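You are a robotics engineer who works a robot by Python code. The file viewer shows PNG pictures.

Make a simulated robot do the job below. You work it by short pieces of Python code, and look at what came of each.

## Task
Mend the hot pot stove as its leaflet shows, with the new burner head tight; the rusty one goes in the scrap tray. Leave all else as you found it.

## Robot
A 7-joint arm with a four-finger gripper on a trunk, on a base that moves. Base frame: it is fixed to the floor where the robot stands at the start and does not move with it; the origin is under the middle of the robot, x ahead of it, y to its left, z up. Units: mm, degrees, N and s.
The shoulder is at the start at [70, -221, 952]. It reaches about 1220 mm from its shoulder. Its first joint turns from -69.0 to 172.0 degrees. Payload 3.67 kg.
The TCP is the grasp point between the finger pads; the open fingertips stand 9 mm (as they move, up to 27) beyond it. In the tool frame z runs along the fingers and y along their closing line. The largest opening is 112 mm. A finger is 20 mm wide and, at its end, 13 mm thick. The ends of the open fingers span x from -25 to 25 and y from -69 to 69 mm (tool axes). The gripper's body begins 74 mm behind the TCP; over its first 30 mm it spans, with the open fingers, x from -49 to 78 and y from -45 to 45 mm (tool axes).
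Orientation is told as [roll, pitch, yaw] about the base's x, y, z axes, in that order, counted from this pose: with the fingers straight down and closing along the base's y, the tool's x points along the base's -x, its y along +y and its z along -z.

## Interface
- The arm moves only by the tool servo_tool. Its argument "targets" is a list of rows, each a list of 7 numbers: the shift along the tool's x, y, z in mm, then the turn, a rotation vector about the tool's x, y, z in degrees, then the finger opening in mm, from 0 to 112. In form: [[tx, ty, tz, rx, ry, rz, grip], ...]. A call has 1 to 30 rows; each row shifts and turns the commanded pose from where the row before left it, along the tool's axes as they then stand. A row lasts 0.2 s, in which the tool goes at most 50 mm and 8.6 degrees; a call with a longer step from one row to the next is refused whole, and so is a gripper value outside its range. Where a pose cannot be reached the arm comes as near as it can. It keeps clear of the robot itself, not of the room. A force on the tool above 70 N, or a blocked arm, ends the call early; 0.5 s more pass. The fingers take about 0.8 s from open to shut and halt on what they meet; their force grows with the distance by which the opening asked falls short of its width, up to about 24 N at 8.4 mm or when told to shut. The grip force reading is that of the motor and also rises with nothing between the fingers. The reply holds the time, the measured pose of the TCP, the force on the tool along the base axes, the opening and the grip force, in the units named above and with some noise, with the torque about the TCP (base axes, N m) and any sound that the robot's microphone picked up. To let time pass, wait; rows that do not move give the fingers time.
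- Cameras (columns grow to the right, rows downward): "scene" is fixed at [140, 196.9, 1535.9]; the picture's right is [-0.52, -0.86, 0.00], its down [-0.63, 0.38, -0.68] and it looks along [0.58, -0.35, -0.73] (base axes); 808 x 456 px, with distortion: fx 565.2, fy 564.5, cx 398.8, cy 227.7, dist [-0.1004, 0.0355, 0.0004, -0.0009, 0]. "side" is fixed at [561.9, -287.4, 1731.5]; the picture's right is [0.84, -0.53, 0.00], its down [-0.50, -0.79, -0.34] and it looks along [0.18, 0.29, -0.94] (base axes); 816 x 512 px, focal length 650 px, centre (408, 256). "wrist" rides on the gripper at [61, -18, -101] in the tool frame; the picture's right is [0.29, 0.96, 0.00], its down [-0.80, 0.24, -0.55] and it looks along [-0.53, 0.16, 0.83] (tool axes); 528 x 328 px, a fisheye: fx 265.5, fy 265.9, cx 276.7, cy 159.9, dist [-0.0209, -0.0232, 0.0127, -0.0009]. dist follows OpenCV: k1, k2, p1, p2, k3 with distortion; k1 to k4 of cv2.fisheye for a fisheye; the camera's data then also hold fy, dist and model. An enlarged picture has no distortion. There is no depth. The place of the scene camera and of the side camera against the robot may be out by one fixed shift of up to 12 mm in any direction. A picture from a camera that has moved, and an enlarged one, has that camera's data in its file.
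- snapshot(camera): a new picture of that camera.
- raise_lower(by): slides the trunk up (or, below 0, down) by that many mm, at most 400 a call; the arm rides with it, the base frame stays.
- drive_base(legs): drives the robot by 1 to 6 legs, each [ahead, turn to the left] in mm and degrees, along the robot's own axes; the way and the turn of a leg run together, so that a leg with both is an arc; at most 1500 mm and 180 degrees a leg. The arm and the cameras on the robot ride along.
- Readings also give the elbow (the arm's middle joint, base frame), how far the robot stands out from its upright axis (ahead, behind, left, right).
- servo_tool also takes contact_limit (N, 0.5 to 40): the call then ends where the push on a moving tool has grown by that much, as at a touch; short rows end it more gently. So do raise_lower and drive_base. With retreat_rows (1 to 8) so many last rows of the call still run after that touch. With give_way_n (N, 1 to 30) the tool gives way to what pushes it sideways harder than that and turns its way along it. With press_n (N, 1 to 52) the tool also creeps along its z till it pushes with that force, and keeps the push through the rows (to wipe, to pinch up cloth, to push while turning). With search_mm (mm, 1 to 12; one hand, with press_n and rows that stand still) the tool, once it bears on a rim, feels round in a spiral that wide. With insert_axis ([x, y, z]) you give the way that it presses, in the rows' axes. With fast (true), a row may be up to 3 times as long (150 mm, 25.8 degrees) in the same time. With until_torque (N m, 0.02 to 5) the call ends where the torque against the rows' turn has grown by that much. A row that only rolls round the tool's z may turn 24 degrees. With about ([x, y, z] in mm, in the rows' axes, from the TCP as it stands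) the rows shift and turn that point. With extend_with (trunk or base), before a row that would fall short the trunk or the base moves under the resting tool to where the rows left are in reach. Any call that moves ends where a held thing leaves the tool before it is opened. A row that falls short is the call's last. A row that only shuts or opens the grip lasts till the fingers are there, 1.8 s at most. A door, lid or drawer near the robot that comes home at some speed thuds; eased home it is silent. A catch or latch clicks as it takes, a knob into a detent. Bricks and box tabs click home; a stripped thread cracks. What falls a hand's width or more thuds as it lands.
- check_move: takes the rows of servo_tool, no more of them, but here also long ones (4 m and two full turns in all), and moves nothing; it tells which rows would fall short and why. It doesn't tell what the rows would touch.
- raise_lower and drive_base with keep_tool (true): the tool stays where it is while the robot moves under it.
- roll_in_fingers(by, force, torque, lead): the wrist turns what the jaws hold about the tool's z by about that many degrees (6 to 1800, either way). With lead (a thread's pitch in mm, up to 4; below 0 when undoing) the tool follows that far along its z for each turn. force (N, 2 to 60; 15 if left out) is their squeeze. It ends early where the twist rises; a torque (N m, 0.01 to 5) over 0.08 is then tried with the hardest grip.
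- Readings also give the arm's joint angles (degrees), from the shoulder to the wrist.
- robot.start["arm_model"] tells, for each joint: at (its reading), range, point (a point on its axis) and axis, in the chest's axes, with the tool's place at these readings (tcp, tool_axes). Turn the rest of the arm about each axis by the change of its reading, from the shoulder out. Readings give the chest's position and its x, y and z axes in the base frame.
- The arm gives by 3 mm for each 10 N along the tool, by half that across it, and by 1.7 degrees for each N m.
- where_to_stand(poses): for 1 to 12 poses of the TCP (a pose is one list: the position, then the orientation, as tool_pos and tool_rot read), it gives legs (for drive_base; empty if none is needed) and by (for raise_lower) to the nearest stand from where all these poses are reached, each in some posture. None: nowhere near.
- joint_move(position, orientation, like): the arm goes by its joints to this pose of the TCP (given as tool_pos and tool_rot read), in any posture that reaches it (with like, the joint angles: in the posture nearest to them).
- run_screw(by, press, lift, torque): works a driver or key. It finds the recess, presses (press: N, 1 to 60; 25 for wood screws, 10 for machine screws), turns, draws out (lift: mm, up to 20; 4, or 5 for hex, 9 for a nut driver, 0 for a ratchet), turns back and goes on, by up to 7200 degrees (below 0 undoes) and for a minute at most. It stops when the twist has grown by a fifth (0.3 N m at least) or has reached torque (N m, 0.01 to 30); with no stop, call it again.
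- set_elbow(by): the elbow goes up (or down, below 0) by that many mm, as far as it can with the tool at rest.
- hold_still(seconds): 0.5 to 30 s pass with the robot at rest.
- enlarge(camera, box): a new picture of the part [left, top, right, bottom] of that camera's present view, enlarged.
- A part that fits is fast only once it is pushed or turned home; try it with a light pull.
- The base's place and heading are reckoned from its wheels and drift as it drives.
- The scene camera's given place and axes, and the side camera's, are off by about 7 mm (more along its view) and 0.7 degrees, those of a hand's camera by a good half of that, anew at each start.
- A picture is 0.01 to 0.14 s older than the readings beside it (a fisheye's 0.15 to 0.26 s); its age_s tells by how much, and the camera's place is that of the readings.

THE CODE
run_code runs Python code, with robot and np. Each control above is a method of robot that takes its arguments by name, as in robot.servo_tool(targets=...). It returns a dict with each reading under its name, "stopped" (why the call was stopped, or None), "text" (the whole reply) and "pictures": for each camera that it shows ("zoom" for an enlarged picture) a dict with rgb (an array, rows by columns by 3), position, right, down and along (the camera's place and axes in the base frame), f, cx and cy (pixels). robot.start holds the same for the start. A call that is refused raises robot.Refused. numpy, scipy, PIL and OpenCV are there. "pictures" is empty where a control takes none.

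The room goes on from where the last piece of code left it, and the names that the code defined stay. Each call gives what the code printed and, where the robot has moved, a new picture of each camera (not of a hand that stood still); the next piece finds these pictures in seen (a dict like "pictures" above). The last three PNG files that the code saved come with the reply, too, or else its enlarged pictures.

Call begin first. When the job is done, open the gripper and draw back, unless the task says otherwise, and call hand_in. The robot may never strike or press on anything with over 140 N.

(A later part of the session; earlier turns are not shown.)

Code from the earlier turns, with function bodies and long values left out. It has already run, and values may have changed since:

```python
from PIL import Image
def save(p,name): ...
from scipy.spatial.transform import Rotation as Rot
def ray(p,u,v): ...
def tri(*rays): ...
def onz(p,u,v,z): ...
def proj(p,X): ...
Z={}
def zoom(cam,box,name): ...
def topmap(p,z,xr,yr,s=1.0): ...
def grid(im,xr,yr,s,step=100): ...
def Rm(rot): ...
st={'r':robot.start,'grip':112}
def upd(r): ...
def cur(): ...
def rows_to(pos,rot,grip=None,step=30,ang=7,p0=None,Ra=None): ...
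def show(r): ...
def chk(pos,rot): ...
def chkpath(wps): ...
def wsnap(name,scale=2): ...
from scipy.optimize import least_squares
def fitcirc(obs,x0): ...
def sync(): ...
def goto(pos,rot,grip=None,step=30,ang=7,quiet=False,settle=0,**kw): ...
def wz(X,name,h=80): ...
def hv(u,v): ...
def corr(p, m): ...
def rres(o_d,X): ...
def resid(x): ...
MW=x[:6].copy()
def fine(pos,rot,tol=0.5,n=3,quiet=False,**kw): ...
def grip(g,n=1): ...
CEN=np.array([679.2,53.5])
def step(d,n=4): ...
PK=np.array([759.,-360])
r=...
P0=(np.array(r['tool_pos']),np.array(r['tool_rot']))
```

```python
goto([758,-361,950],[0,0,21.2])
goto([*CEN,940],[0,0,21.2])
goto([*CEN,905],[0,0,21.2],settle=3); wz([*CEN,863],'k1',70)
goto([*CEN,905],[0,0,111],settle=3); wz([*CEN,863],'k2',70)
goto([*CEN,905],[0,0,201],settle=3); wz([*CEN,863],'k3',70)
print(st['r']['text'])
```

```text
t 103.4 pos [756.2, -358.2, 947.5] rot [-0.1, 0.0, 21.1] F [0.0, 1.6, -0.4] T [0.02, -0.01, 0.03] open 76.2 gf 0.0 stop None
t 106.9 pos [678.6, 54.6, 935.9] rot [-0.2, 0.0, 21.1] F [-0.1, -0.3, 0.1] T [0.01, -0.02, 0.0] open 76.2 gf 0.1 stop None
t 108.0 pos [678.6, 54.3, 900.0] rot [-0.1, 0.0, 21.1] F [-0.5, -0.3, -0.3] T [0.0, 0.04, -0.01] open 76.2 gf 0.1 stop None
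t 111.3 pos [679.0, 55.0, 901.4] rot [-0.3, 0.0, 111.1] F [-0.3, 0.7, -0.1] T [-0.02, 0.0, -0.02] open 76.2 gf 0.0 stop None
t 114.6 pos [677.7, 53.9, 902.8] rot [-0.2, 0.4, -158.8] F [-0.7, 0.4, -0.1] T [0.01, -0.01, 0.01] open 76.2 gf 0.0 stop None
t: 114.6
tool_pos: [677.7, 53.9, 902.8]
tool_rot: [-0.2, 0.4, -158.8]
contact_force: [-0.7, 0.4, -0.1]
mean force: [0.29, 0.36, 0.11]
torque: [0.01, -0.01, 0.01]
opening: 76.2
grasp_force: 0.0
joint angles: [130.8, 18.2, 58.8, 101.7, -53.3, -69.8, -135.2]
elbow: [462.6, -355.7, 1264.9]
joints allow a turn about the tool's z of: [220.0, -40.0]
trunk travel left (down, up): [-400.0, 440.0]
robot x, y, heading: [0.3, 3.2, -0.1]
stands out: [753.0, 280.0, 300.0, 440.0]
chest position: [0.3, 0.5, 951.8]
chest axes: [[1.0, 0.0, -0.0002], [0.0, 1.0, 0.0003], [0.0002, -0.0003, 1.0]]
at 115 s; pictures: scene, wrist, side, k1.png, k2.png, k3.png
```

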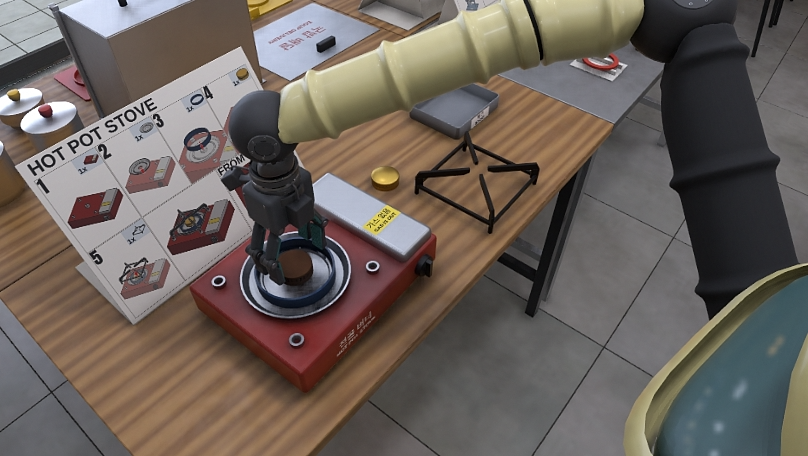

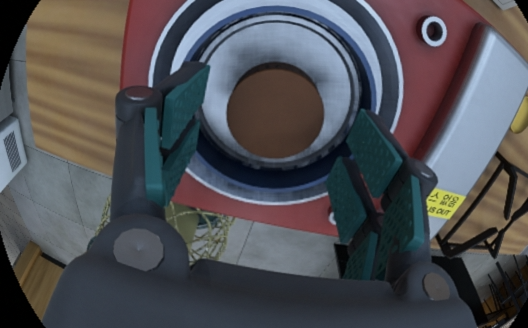

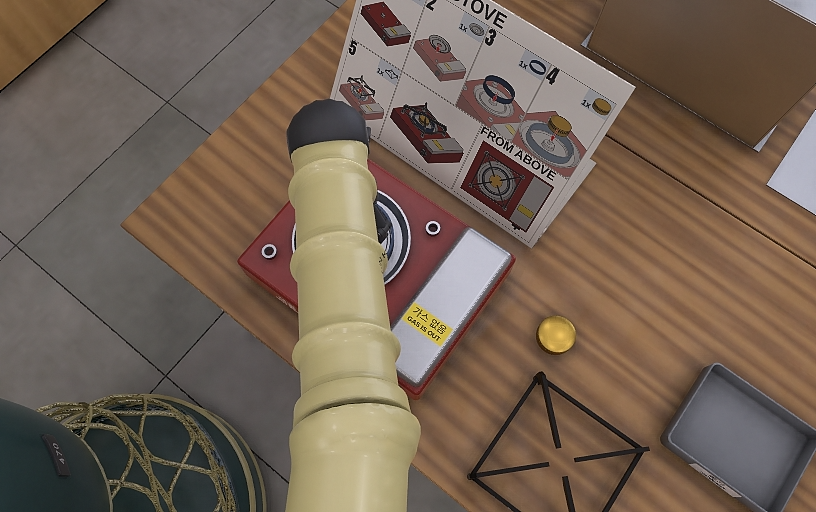

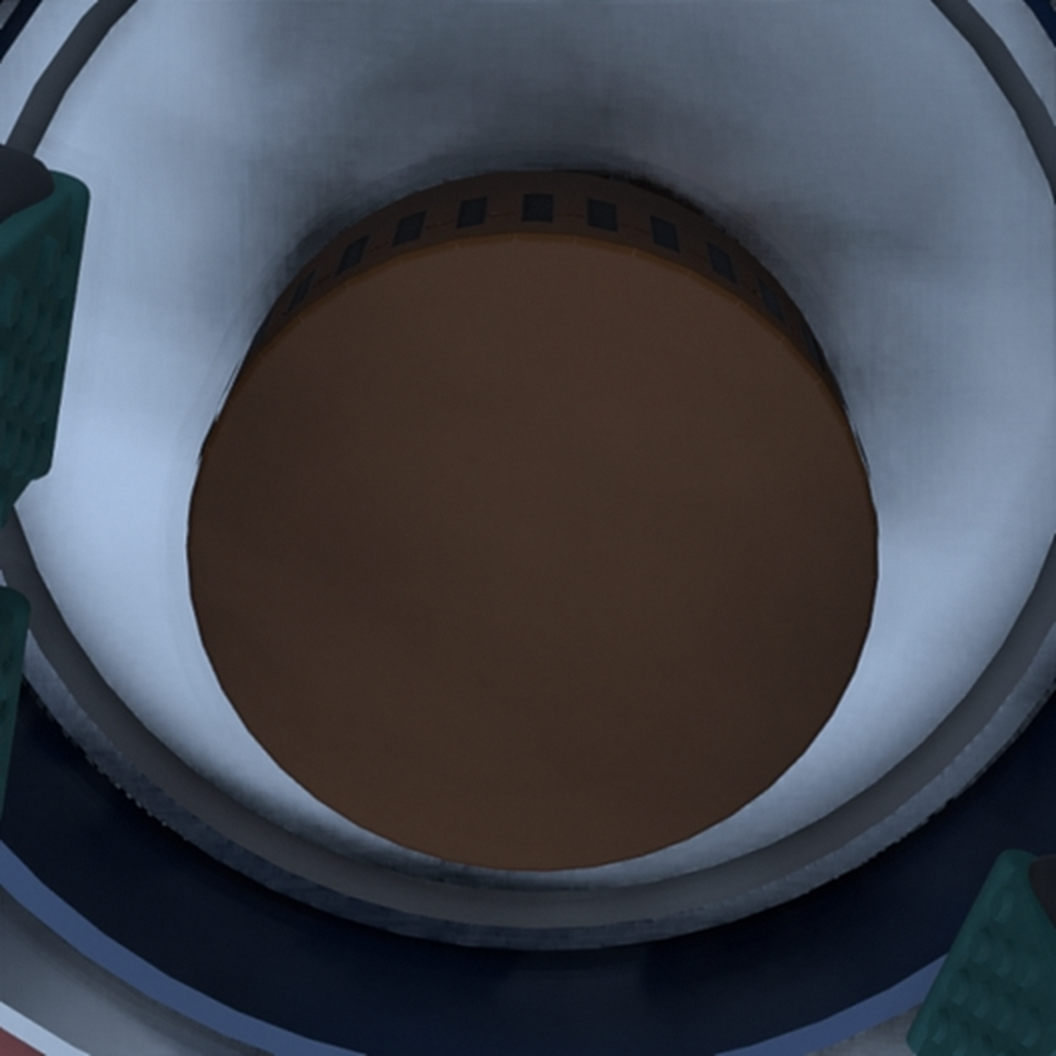

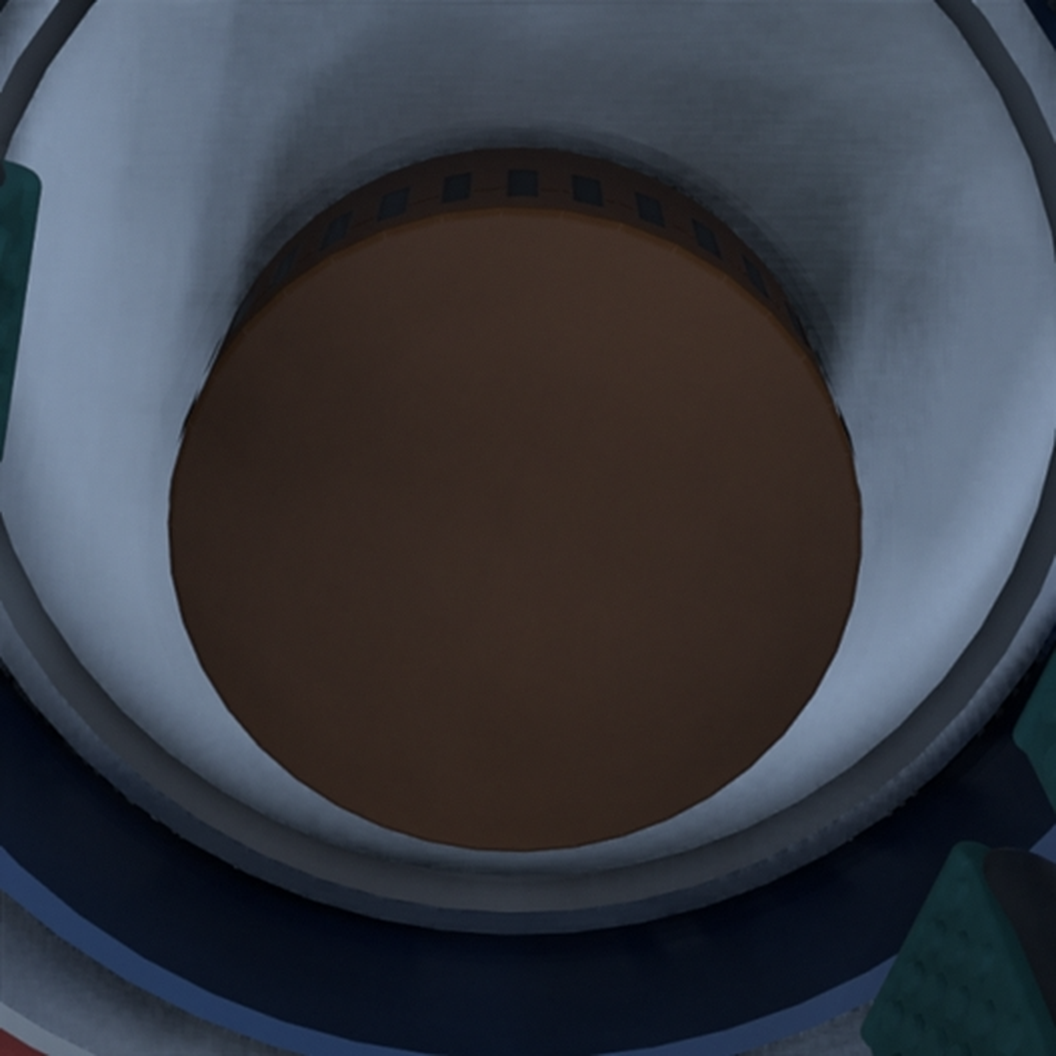

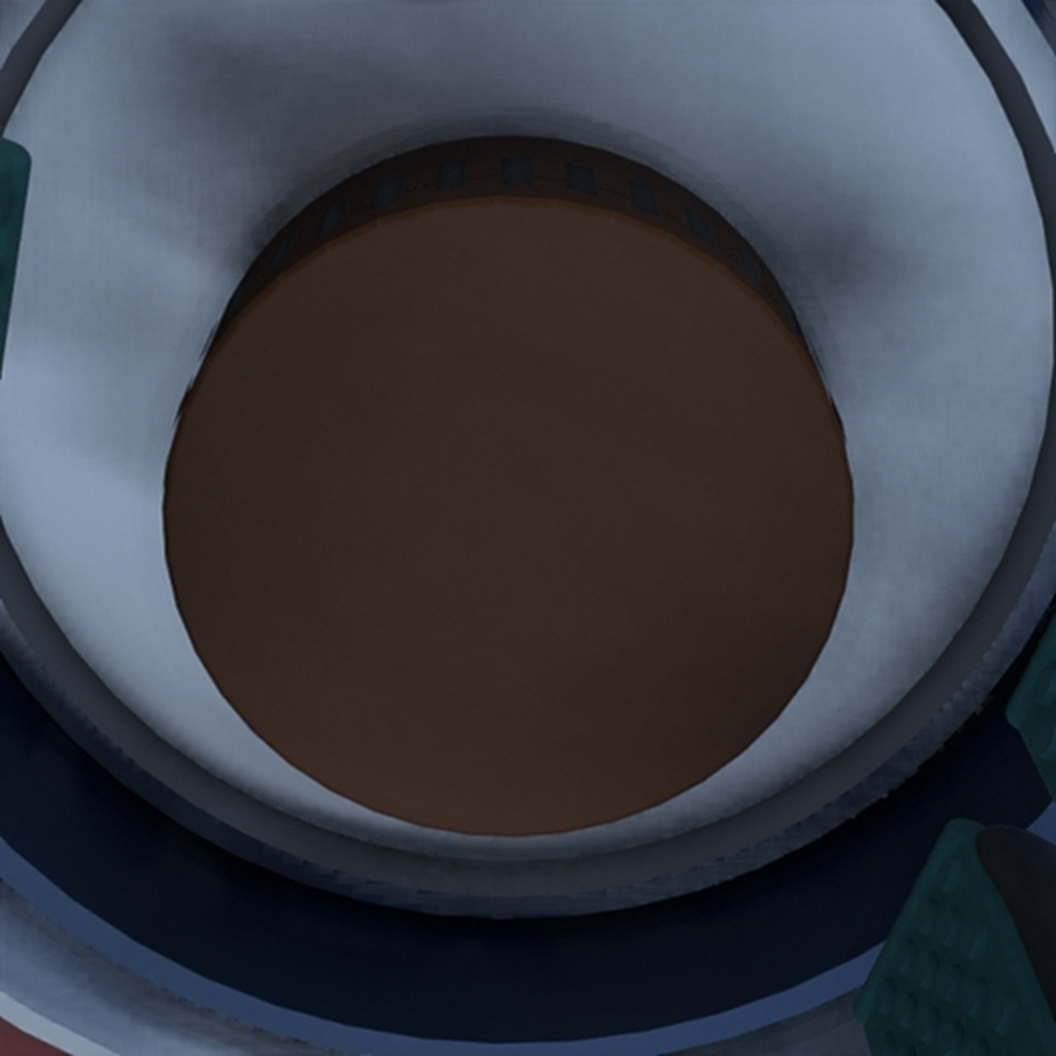

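```python
obsK=[(Z['k1'],[hv(187,545),hv(879,550),hv(530,232),hv(530,871),hv(270,755),hv(790,768),hv(300,308),hv(770,315)]),
(Z['k2'],[hv(168,525),hv(862,525),hv(515,207),hv(515,852),hv(258,745),hv(780,740),hv(280,288),hv(760,295)]),
(Z['k3'],[hv(163,510),hv(854,510),hv(510,195),hv(510,836),hv(245,722),hv(775,720),hv(270,283),hv(750,277)])]
for p,uvs in obsK:
    q=corr(p,MW)
    for z in (863,867):
        P=np.array([onz(q,u,v,z)[:2] for u,v in uvs])
        s=least_squares(lambda c:np.hypot(*(P-c[:2]).T)-c[2],[679,53,28]); print(z,s.x)
print(fitcirc([(corr(p,MW),u) for p,u in obsK],[679,53,863,28]))
sync()
goto([*CEN,905],[0,0,111],grip=30,settle=2)
r=goto([*CEN,880],[0,0,111],step=1.5,contact_limit=2.5)
r=step([0,0,-1.5])
```

```text
863 [680.92  56.86  28.84]
867 [679.37  55.82  28.01]
863 [677.4   54.5   28.59]
867 [678.46  53.02  27.76]
863 [678.98  53.16  28.95]
867 [680.45  54.23  28.13]
(array([679.39,  54.4 , 866.6 ,  28.07]), array([-1.3,  1. , -1.1,  1.1, -0.3,  1.5, -1.4,  0.2, -1.8,  1.2,  0. ,
       -0.5, -1.6,  0.9, -0.8,  1.3, -0.6,  0.8,  0.6, -0.3, -0.7,  0.4,
       -0. ,  1.5]))
t 117.7 pos [681.0, 54.3, 904.1] rot [0.6, 0.1, 110.8] F [-0.3, 0.5, 0.2] T [0.0, 0.02, 0.03] open 30.1 gf 0.2 stop None
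t 119.8 pos [681.4, 53.1, 896.3] rot [0.5, 0.0, 110.9] F [0.3, 0.2, 1.3] T [0.0, 0.01, 0.07] open 30.1 gf 0.1 stop stopped in row 8: the force on the tool changed by as much as was asked; the commanded pose now lies on the row's line, as far along as the tool got
pos [681.5, 53.1, 896.2] rot [0.4, 0.0, 110.9] Fmean [-0.31, 0.33, 2.81] T [0.04, -0.04, 0.0] open 30.1
at 121 s; pictures: scene, wrist, side
```

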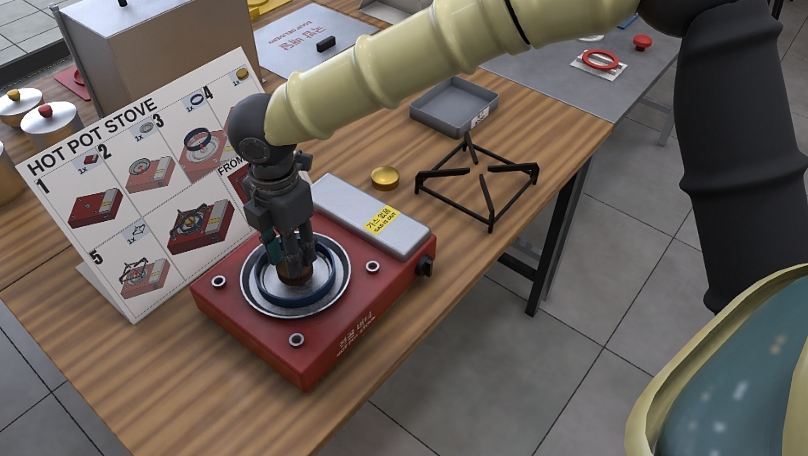

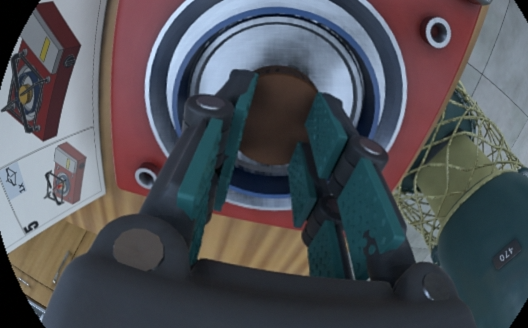

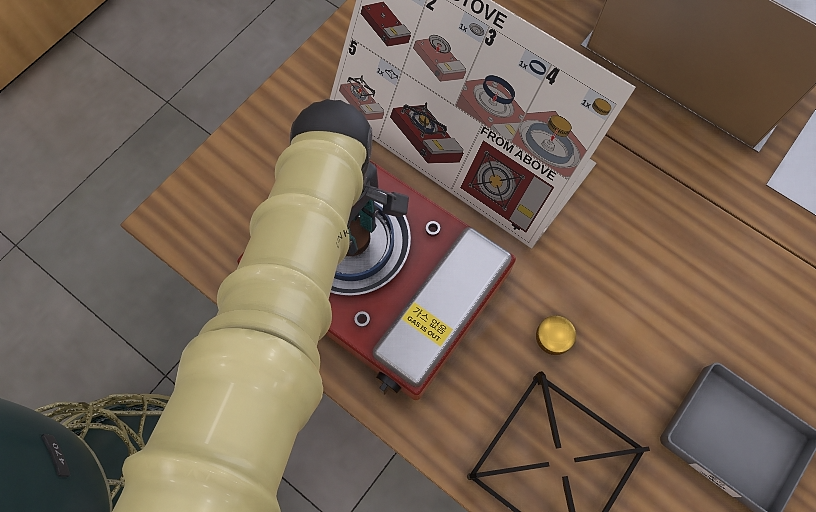

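```python
CEN=np.array([679.5,54.3])
sync(); goto([*CEN,908],[0,0,111]); 
goto([*CEN,908],[0,0,40],grip=67,settle=2)
fine([*CEN,903],[0,0,40],n=1)
r=goto([*CEN,879],[0,0,40],step=3,contact_limit=4,settle=2)
wsnap('w9'); zoom('scene',[230,210,370,330],'c')
```

```text
t 121.5 pos [676.8, 55.2, 906.0] rot [0.0, 0.5, 110.9] F [0.2, 1.1, 1.1] T [0.04, 0.0, 0.04] open 30.1 gf 0.1 stop None
t 124.1 pos [677.8, 55.1, 906.1] rot [-0.1, 0.0, 40.0] F [0.5, 0.7, 0.5] T [0.01, 0.01, -0.01] open 66.9 gf 0.0 stop None
t 124.8 pos [680.5, 53.7, 904.1] rot [-0.1, 0.0, 40.2] F [-0.1, 0.8, -0.5] T [0.04, -0.01, 0.03] open 66.9 gf 0.2 stop None
t 127.0 pos [680.8, 54.5, 880.2] rot [-0.1, 0.0, 40.2] F [-0.1, -0.2, -0.8] T [0.04, -0.01, 0.0] open 66.9 gf 0.0 stop None
at 127 s; pictures: scene, wrist, side, w9.png, c.png
```

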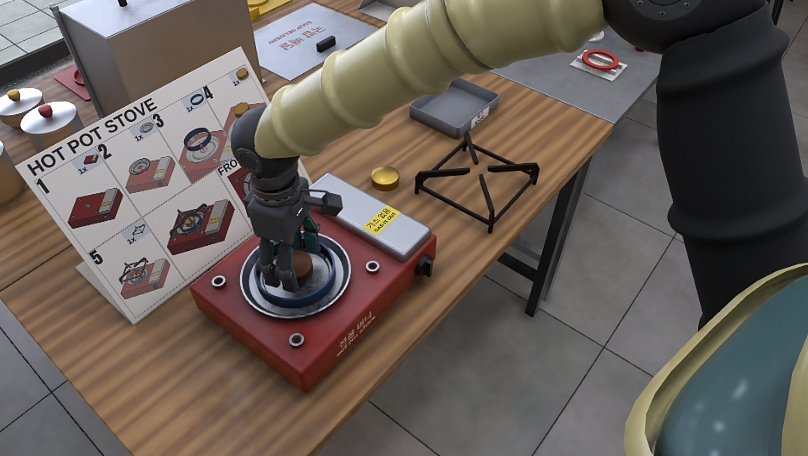

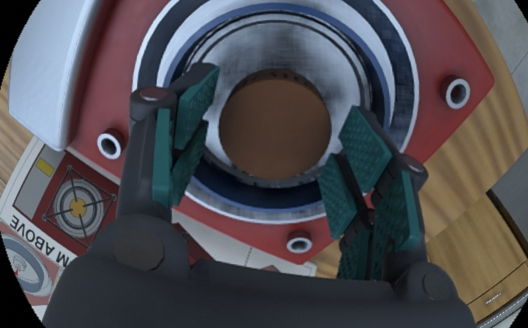

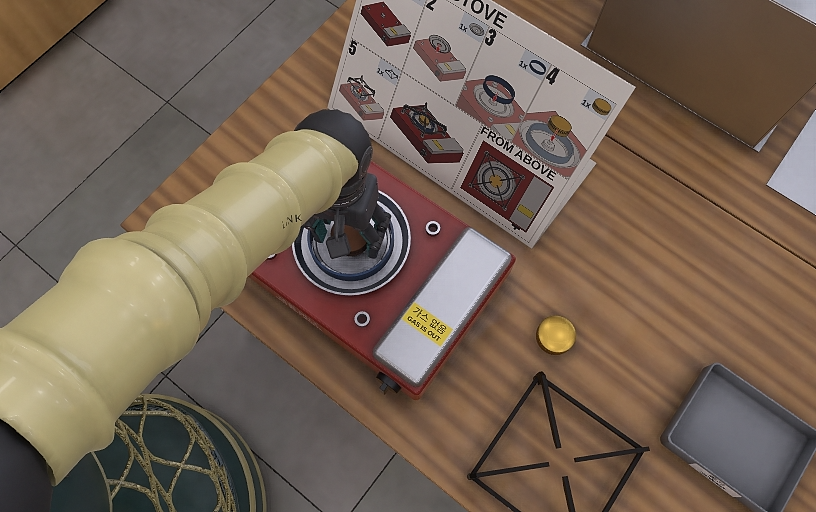

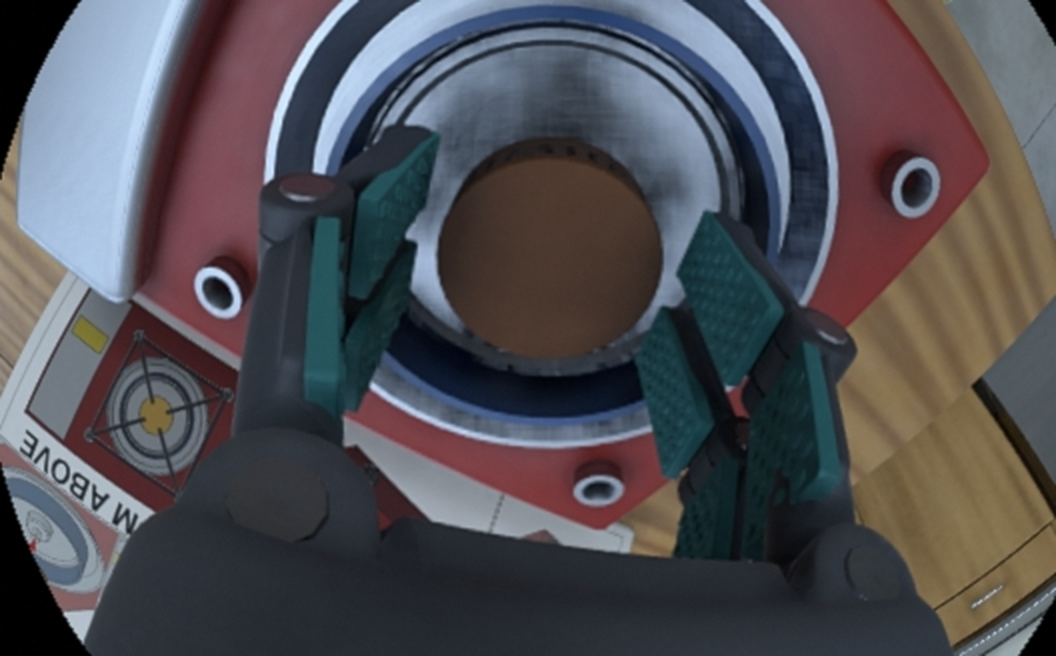

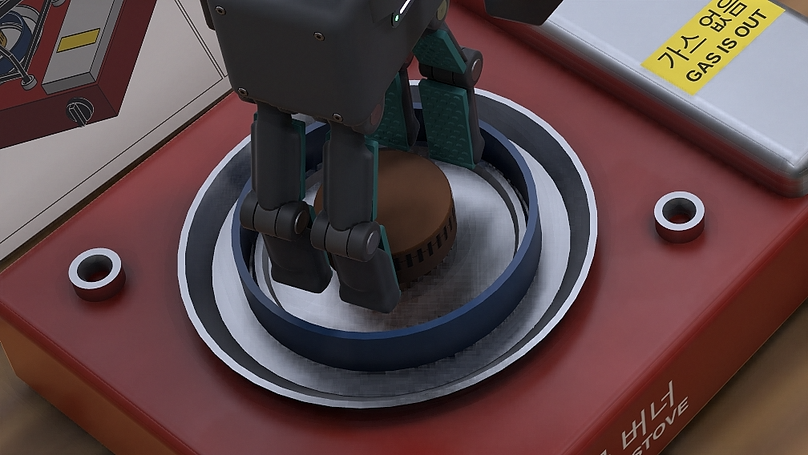

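```python
step([-1,0,-3.5],2)
grip(58,1); grip(52,2); grip(0,2)
r=upd(robot.hold_still(seconds=0.6)); show(r); print(r['mean force'])
REF=zoom('scene',[185,165,445,395],'ref')
sync()
def turn(deg,dz=0,n=2,ang=4,**kw):
    p,R=st['cmd']; R1=Rot.from_euler('z',deg,degrees=True).as_matrix()@R
    r=goto(p+[0,0,dz],R1,ang=ang,settle=n,quiet=True,**kw)
    print('pos',r['tool_pos'],'rot',r['tool_rot'],'Fmean',r.get('mean force'),'T',r['torque'],'open',r['opening'],r['stopped'] or '')
    return r
for i in range(4):
    r=turn(2.5)
    if r['stopped']: break
zoom('scene',[185,165,445,395],'c'); wsnap('w9')
```

```text
pos [678.4, 54.4, 876.5] rot [-0.1, 0.0, 40.2] Fmean [-0.08, 0.27, -0.13] T [0.02, 0.05, 0.01] open 66.9 
t 128.5 pos [678.7, 53.5, 876.9] rot [0.0, 0.0, 39.8] F [0.7, -0.4, 0.1] T [-0.02, 0.02, 0.01] open 58.0 gf 0.1 stop None
t 129.3 pos [679.0, 53.1, 876.9] rot [0.0, -0.1, 39.8] F [0.3, -1.0, 0.0] T [0.0, 0.01, -0.05] open 54.9 gf 6.6 stop None
t 130.1 pos [679.0, 53.1, 877.0] rot [0.0, -0.1, 39.8] F [2.1, -1.5, 0.2] T [0.0, -0.02, -0.03] open 54.9 gf 23.3 stop None
t 130.7 pos [679.0, 53.1, 877.0] rot [0.0, -0.1, 39.8] F [1.8, -1.1, 0.3] T [-0.04, 0.0, -0.03] open 54.9 gf 22.9 stop None
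[2.74, -1.47, 0.48]
pos [679.0, 53.2, 877.0] rot [-0.2, 0.1, 41.9] Fmean [0.74, -3.76, 0.93] T [-0.03, 0.05, -0.27] open 54.9 
pos [679.1, 53.2, 877.0] rot [-0.3, 0.1, 44.3] Fmean [0.57, -3.85, 0.54] T [-0.06, -0.01, -0.31] open 54.9 
pos [679.1, 53.2, 877.0] rot [-0.1, 0.1, 46.8] Fmean [2.37, -1.3, 1.13] T [0.01, 0.0, -0.29] open 54.9 
pos [679.1, 53.2, 877.0] rot [-0.3, 0.1, 49.4] Fmean [1.42, -3.42, 1.37] T [-0.04, -0.01, -0.2] open 54.9
at 134 s; pictures: scene, wrist, side, ref.png, c.png, w9.png
```

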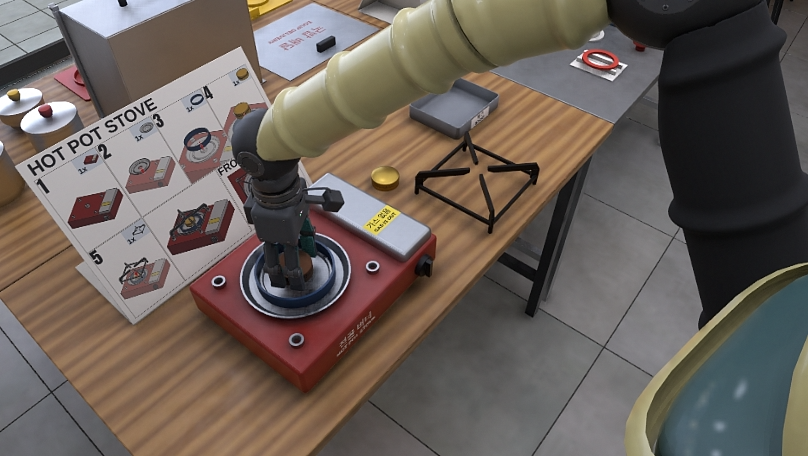

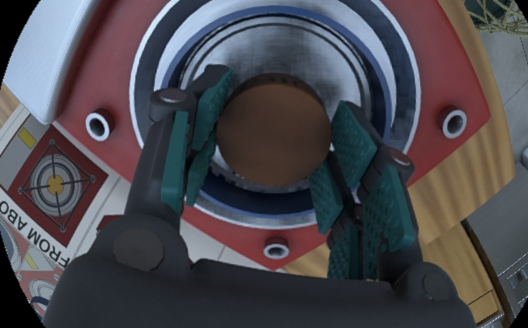

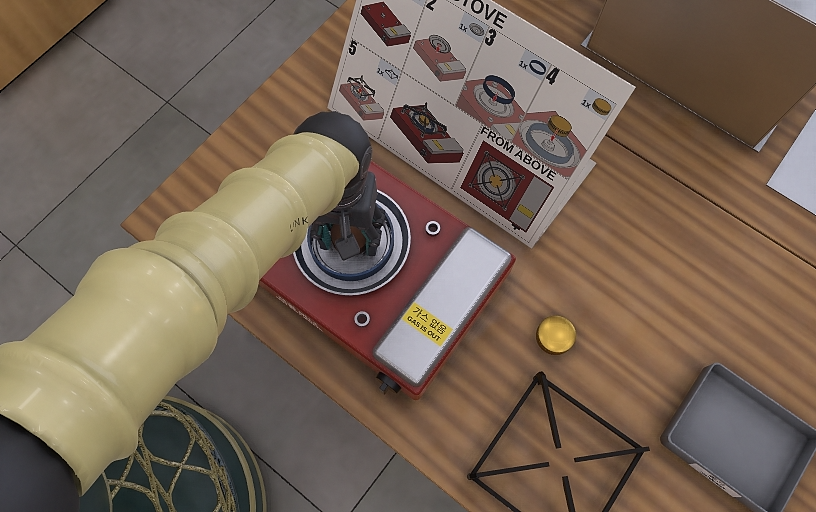

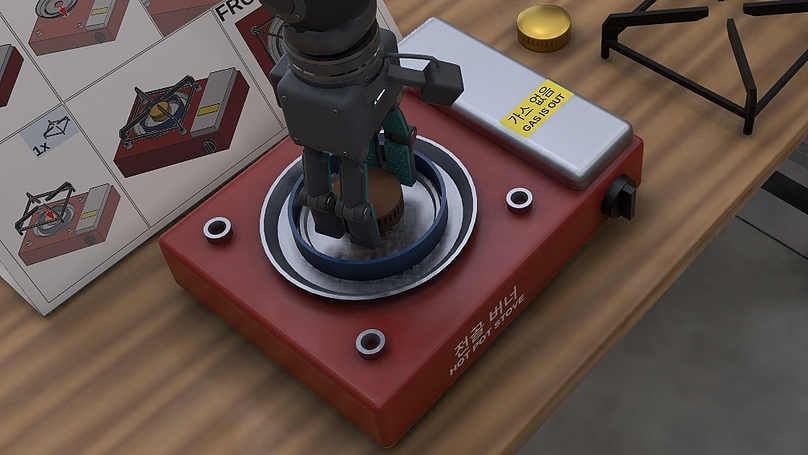

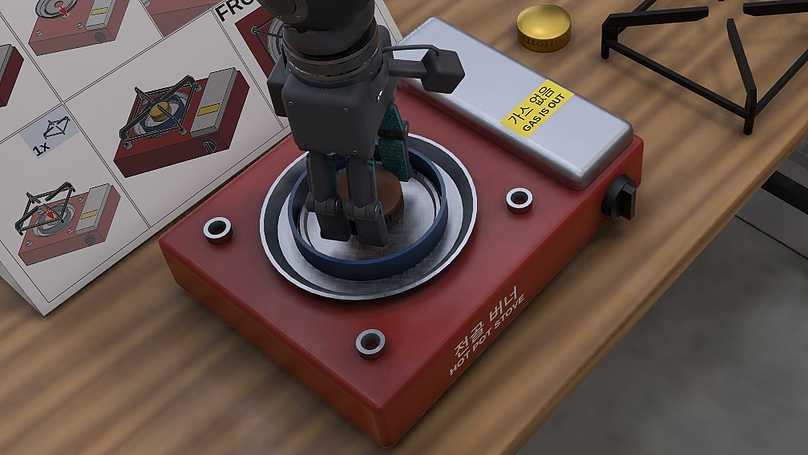

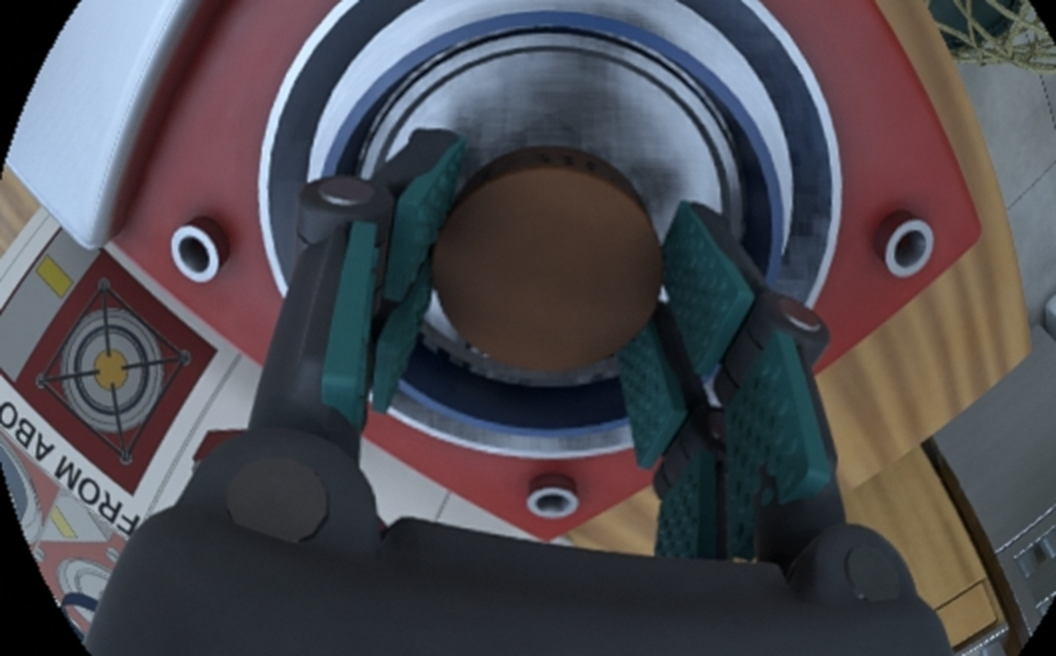

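```python
def wzbox(name,box=[205,60,345,200]):
    q=zoom('wrist',box,name); return q
a=wzbox('u0')
for d in (4,4,8,14,20):
    r=turn(d,dz=d*1.5/360)
    if r['stopped']: break
b=wzbox('u1')
Image.fromarray(np.hstack([np.clip(a['rgb']*1.8,0,255),np.clip(b['rgb']*1.8,0,255)]).astype(np.uint8)).save('cmp.png')
```

```text
pos [679.1, 53.3, 877.0] rot [-0.2, 0.3, 53.6] Fmean [0.21, -0.61, 0.73] T [-0.02, 0.0, -0.21] open 54.9 
pos [679.1, 53.2, 877.0] rot [-0.2, 0.3, 57.6] Fmean [-0.1, 0.45, 0.29] T [-0.03, 0.01, -0.16] open 54.9 
pos [679.1, 53.2, 877.1] rot [-0.2, 0.2, 65.8] Fmean [-0.43, 0.38, 0.96] T [-0.01, 0.02, -0.09] open 54.9 
pos [679.1, 53.3, 877.2] rot [-0.2, 0.4, 80.0] Fmean [-2.53, -1.77, 1.0] T [-0.04, -0.02, -0.05] open 54.9 
pos [679.1, 53.5, 877.3] rot [0.0, 0.2, 99.7] Fmean [-2.88, -2.7, 0.47] T [-0.06, 0.03, -0.02] open 54.6
at 139 s; pictures: scene, wrist, side, u0.png, u1.png, cmp.png
```

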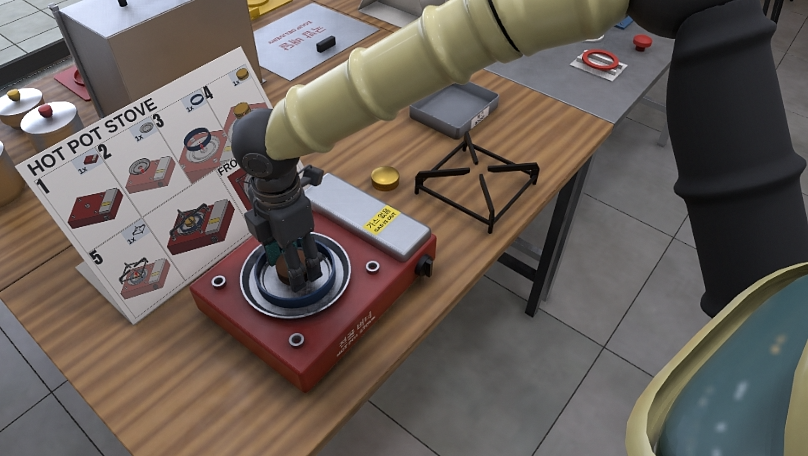

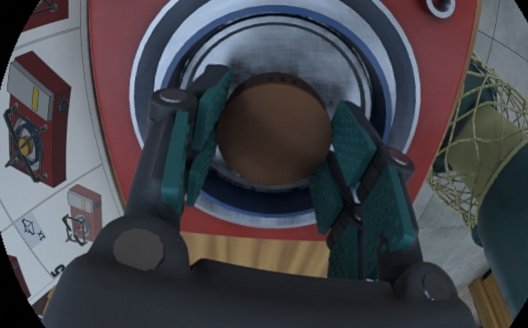

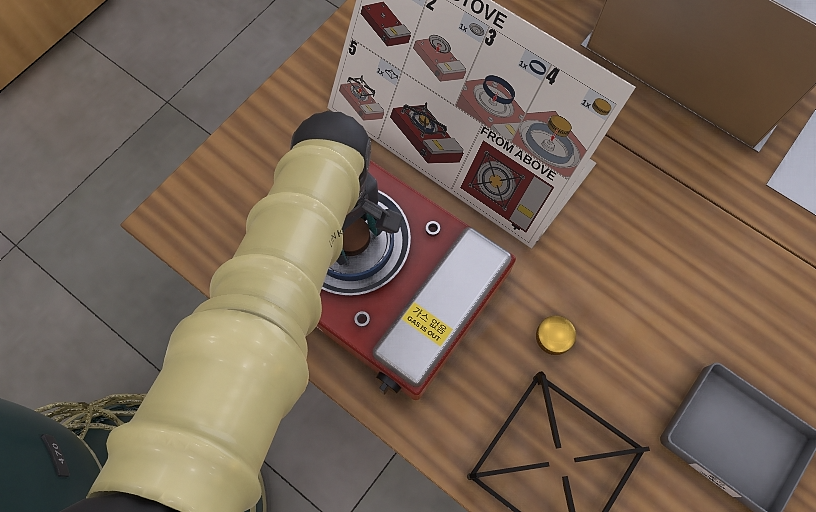

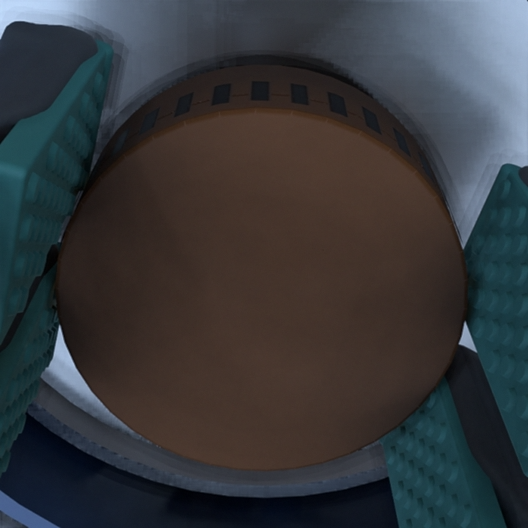

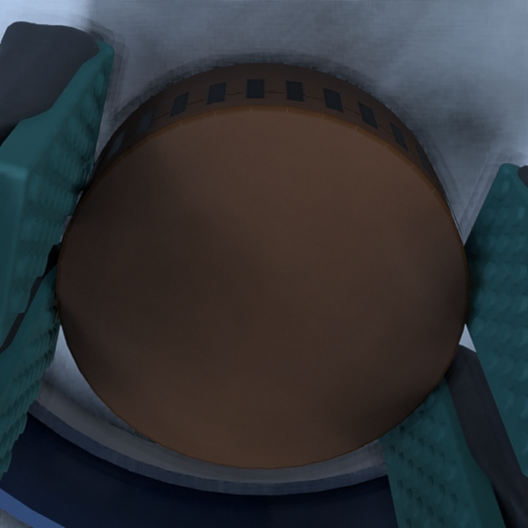

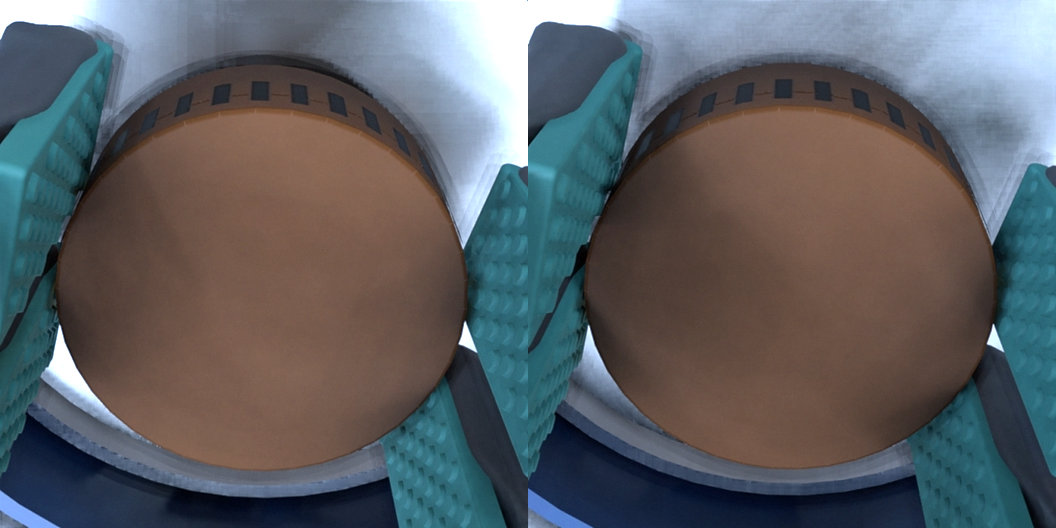

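```python
r=upd(robot.roll_in_fingers(by=-360,force=20,lead=-1.5)); print(r['text'])
sync(); st['grip']=r['opening']
wzbox('u2'); zoom('scene',[230,210,370,330],'c')
```

```text
t: 170.4
tool_pos: [678.7, 51.7, 879.6]
tool_rot: [0.1, 0.6, 99.9]
contact_force: [0.1, 0.6, 0.0]
mean force: [0.0, 0.03, 0.28]
torque: [0.0, -0.01, 0.01]
opening: 69.1
grasp_force: 0.0
joint angles: [146.0, 1.8, 34.6, 102.3, -26.0, -52.8, -54.4]
elbow: [384.9, -217.9, 1367.4]
trunk travel left (down, up): [-401.0, 439.0]
robot x, y, heading: [0.3, 3.2, -0.1]
stands out: [748.0, 280.0, 300.0, 304.0]
chest position: [-0.0, 0.1, 952.9]
chest axes: [[1.0, 0.0, -0.0002], [0.0, 1.0, 0.0002], [0.0002, -0.0002, 1.0]]
fingers rolled: -360.0
strokes: 4
at 170 s; pictures: scene, wrist, side, u2.png, c.png
```

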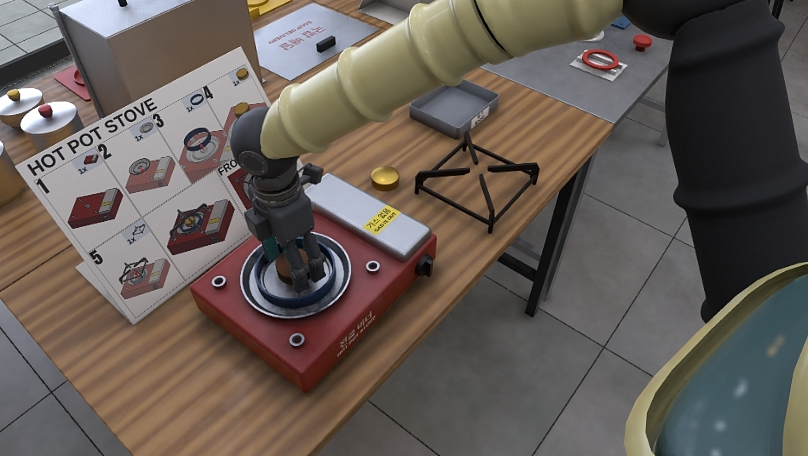

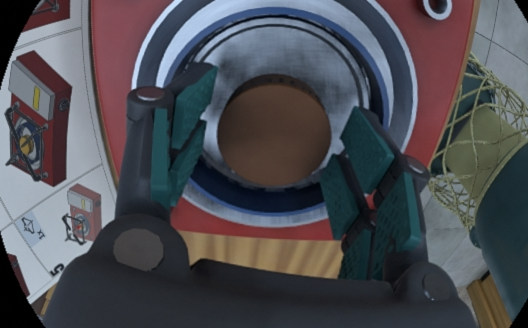

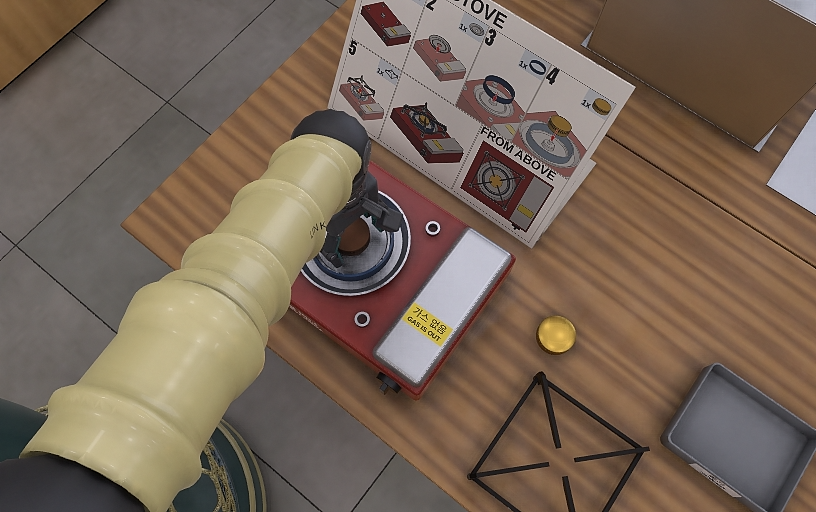

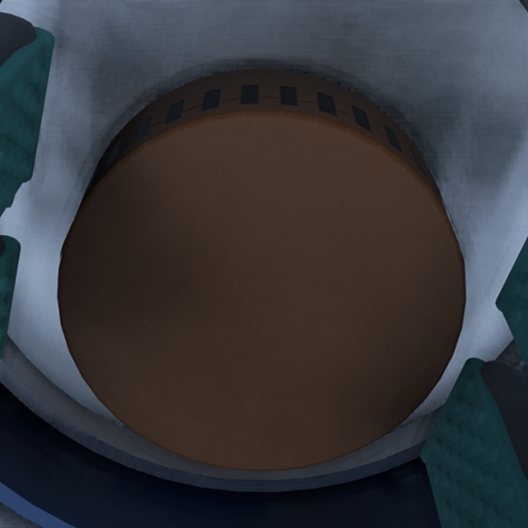

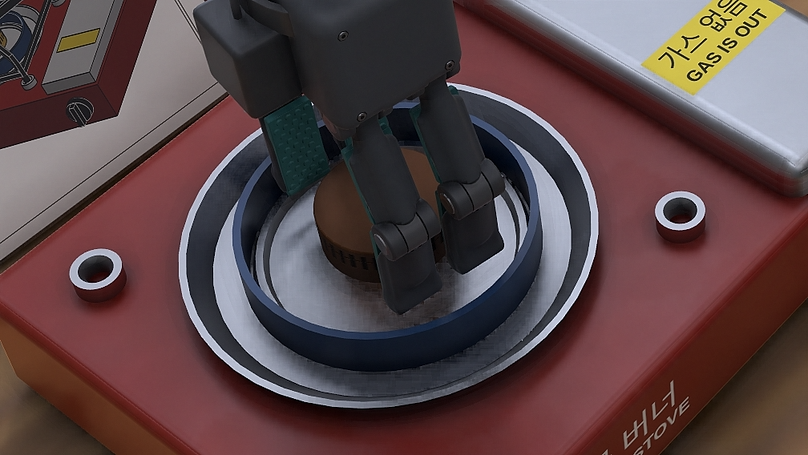

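```python
r=upd(robot.roll_in_fingers(by=-720,force=20,lead=-1.5)); print(r['text'])
sync(); st['grip']=r['opening']
wzbox('u3'); zoom('scene',[230,210,370,330],'c')
```

```text
t: 230.9
tool_pos: [678.7, 52.3, 884.6]
tool_rot: [0.0, 0.8, 93.9]
contact_force: [-1.4, -0.1, -1.0]
mean force: [-0.02, 0.05, -0.39]
torque: [0.01, -0.02, -0.02]
opening: 69.1
grasp_force: 0.0
joint angles: [143.7, 5.6, 39.1, 102.2, -32.8, -55.8, -42.9]
elbow: [401.7, -246.9, 1353.4]
trunk travel left (down, up): [-401.0, 439.0]
robot x, y, heading: [0.3, 3.2, -0.1]
stands out: [745.0, 280.0, 300.0, 331.0]
chest position: [-0.0, 0.1, 952.7]
chest axes: [[1.0, 0.0, -0.0002], [0.0, 1.0, 0.0002], [0.0002, -0.0002, 1.0]]
fingers rolled: -720.0
strokes: 6
at 231 s; pictures: scene, wrist, side, u3.png, c.png
```

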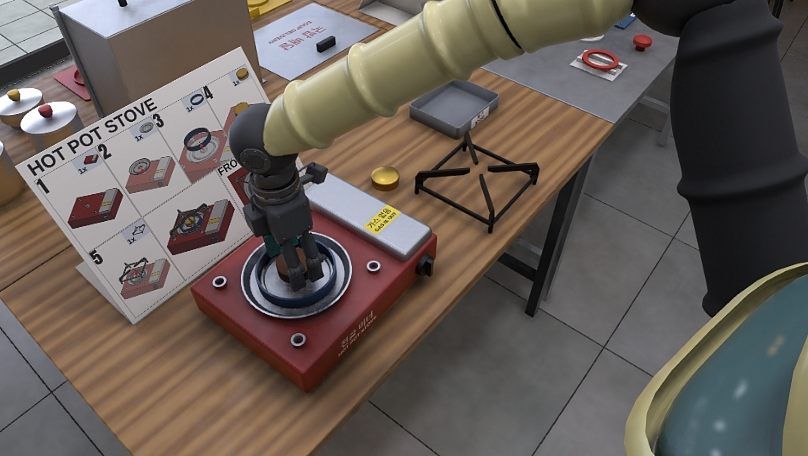

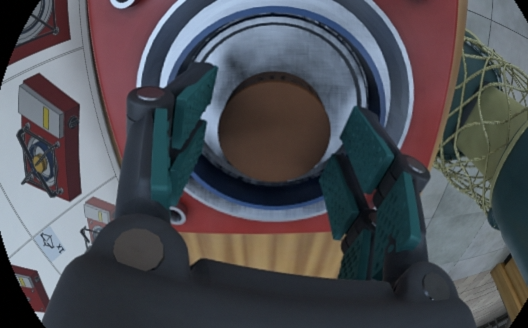

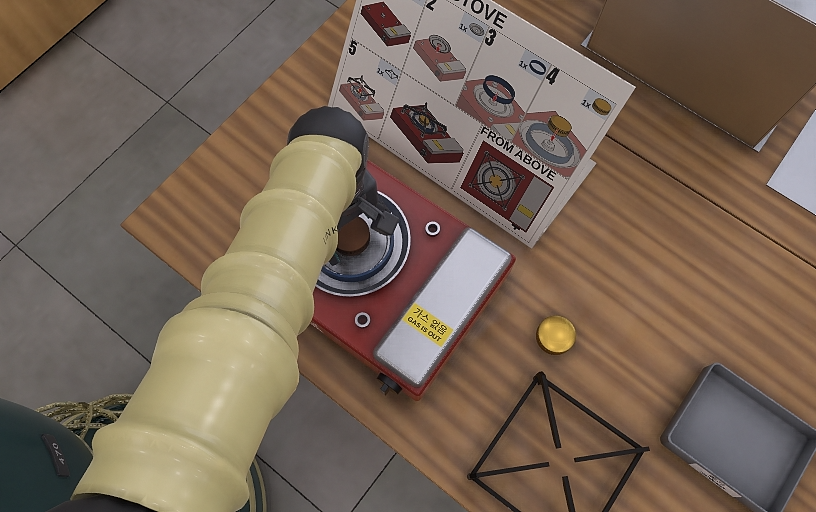

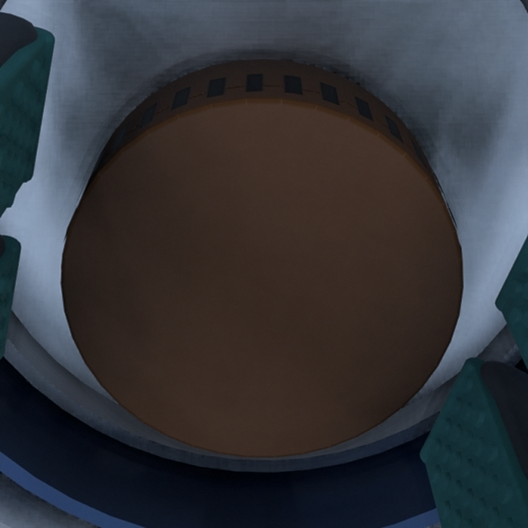

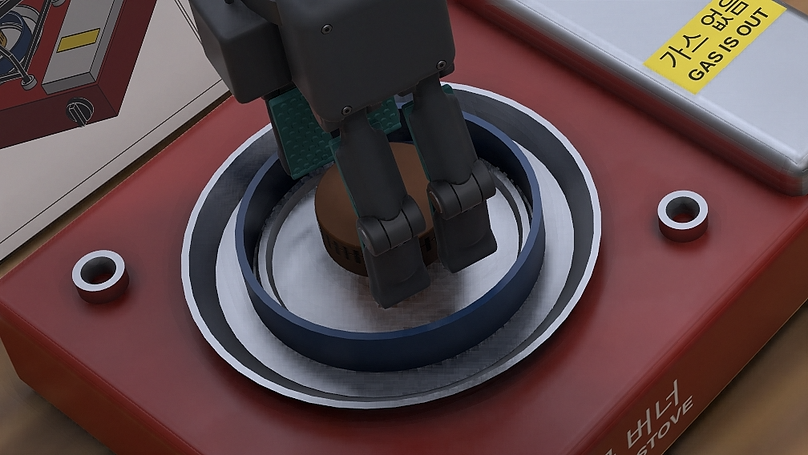

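```python
p,R=cur(); goto(p+[0,0,-2.2],[0,0,90],settle=2)
r=upd(robot.roll_in_fingers(by=-720,force=15,lead=-1.5)); print(r['text'])
sync(); st['grip']=r['opening'] if r['opening']>58 else 0
wzbox('u3'); zoom('scene',[230,210,370,330],'c')
```

```text
t 231.6 pos [678.4, 52.5, 881.7] rot [0.1, 0.2, 90.4] F [-0.1, -0.8, 0.2] T [0.0, -0.02, 0.01] open 69.1 gf 0.0 stop None
t: 251.5
tool_pos: [676.8, 53.0, 888.2]
tool_rot: [0.1, -0.2, -139.8]
contact_force: [-0.2, -0.1, -1.2]
torque: [0.0, 0.01, 0.02]
opening: 53.9
grasp_force: 23.7
joint angles: [130.0, 18.0, 58.3, 102.3, -54.1, -69.1, -153.8]
elbow: [470.3, -354.7, 1259.2]
trunk travel left (down, up): [-401.0, 439.0]
robot x, y, heading: [0.3, 3.2, -0.1]
stands out: [737.0, 280.0, 300.0, 438.0]
chest position: [0.1, -0.0, 952.7]
chest axes: [[1.0, 0.0, -0.0003], [0.0, 1.0, 0.0003], [0.0003, -0.0003, 1.0]]
fingers rolled: -310.0
strokes: 3
stopped: it has come off its thread and is still held
at 252 s; pictures: scene, wrist, side, u3.png, c.png
```

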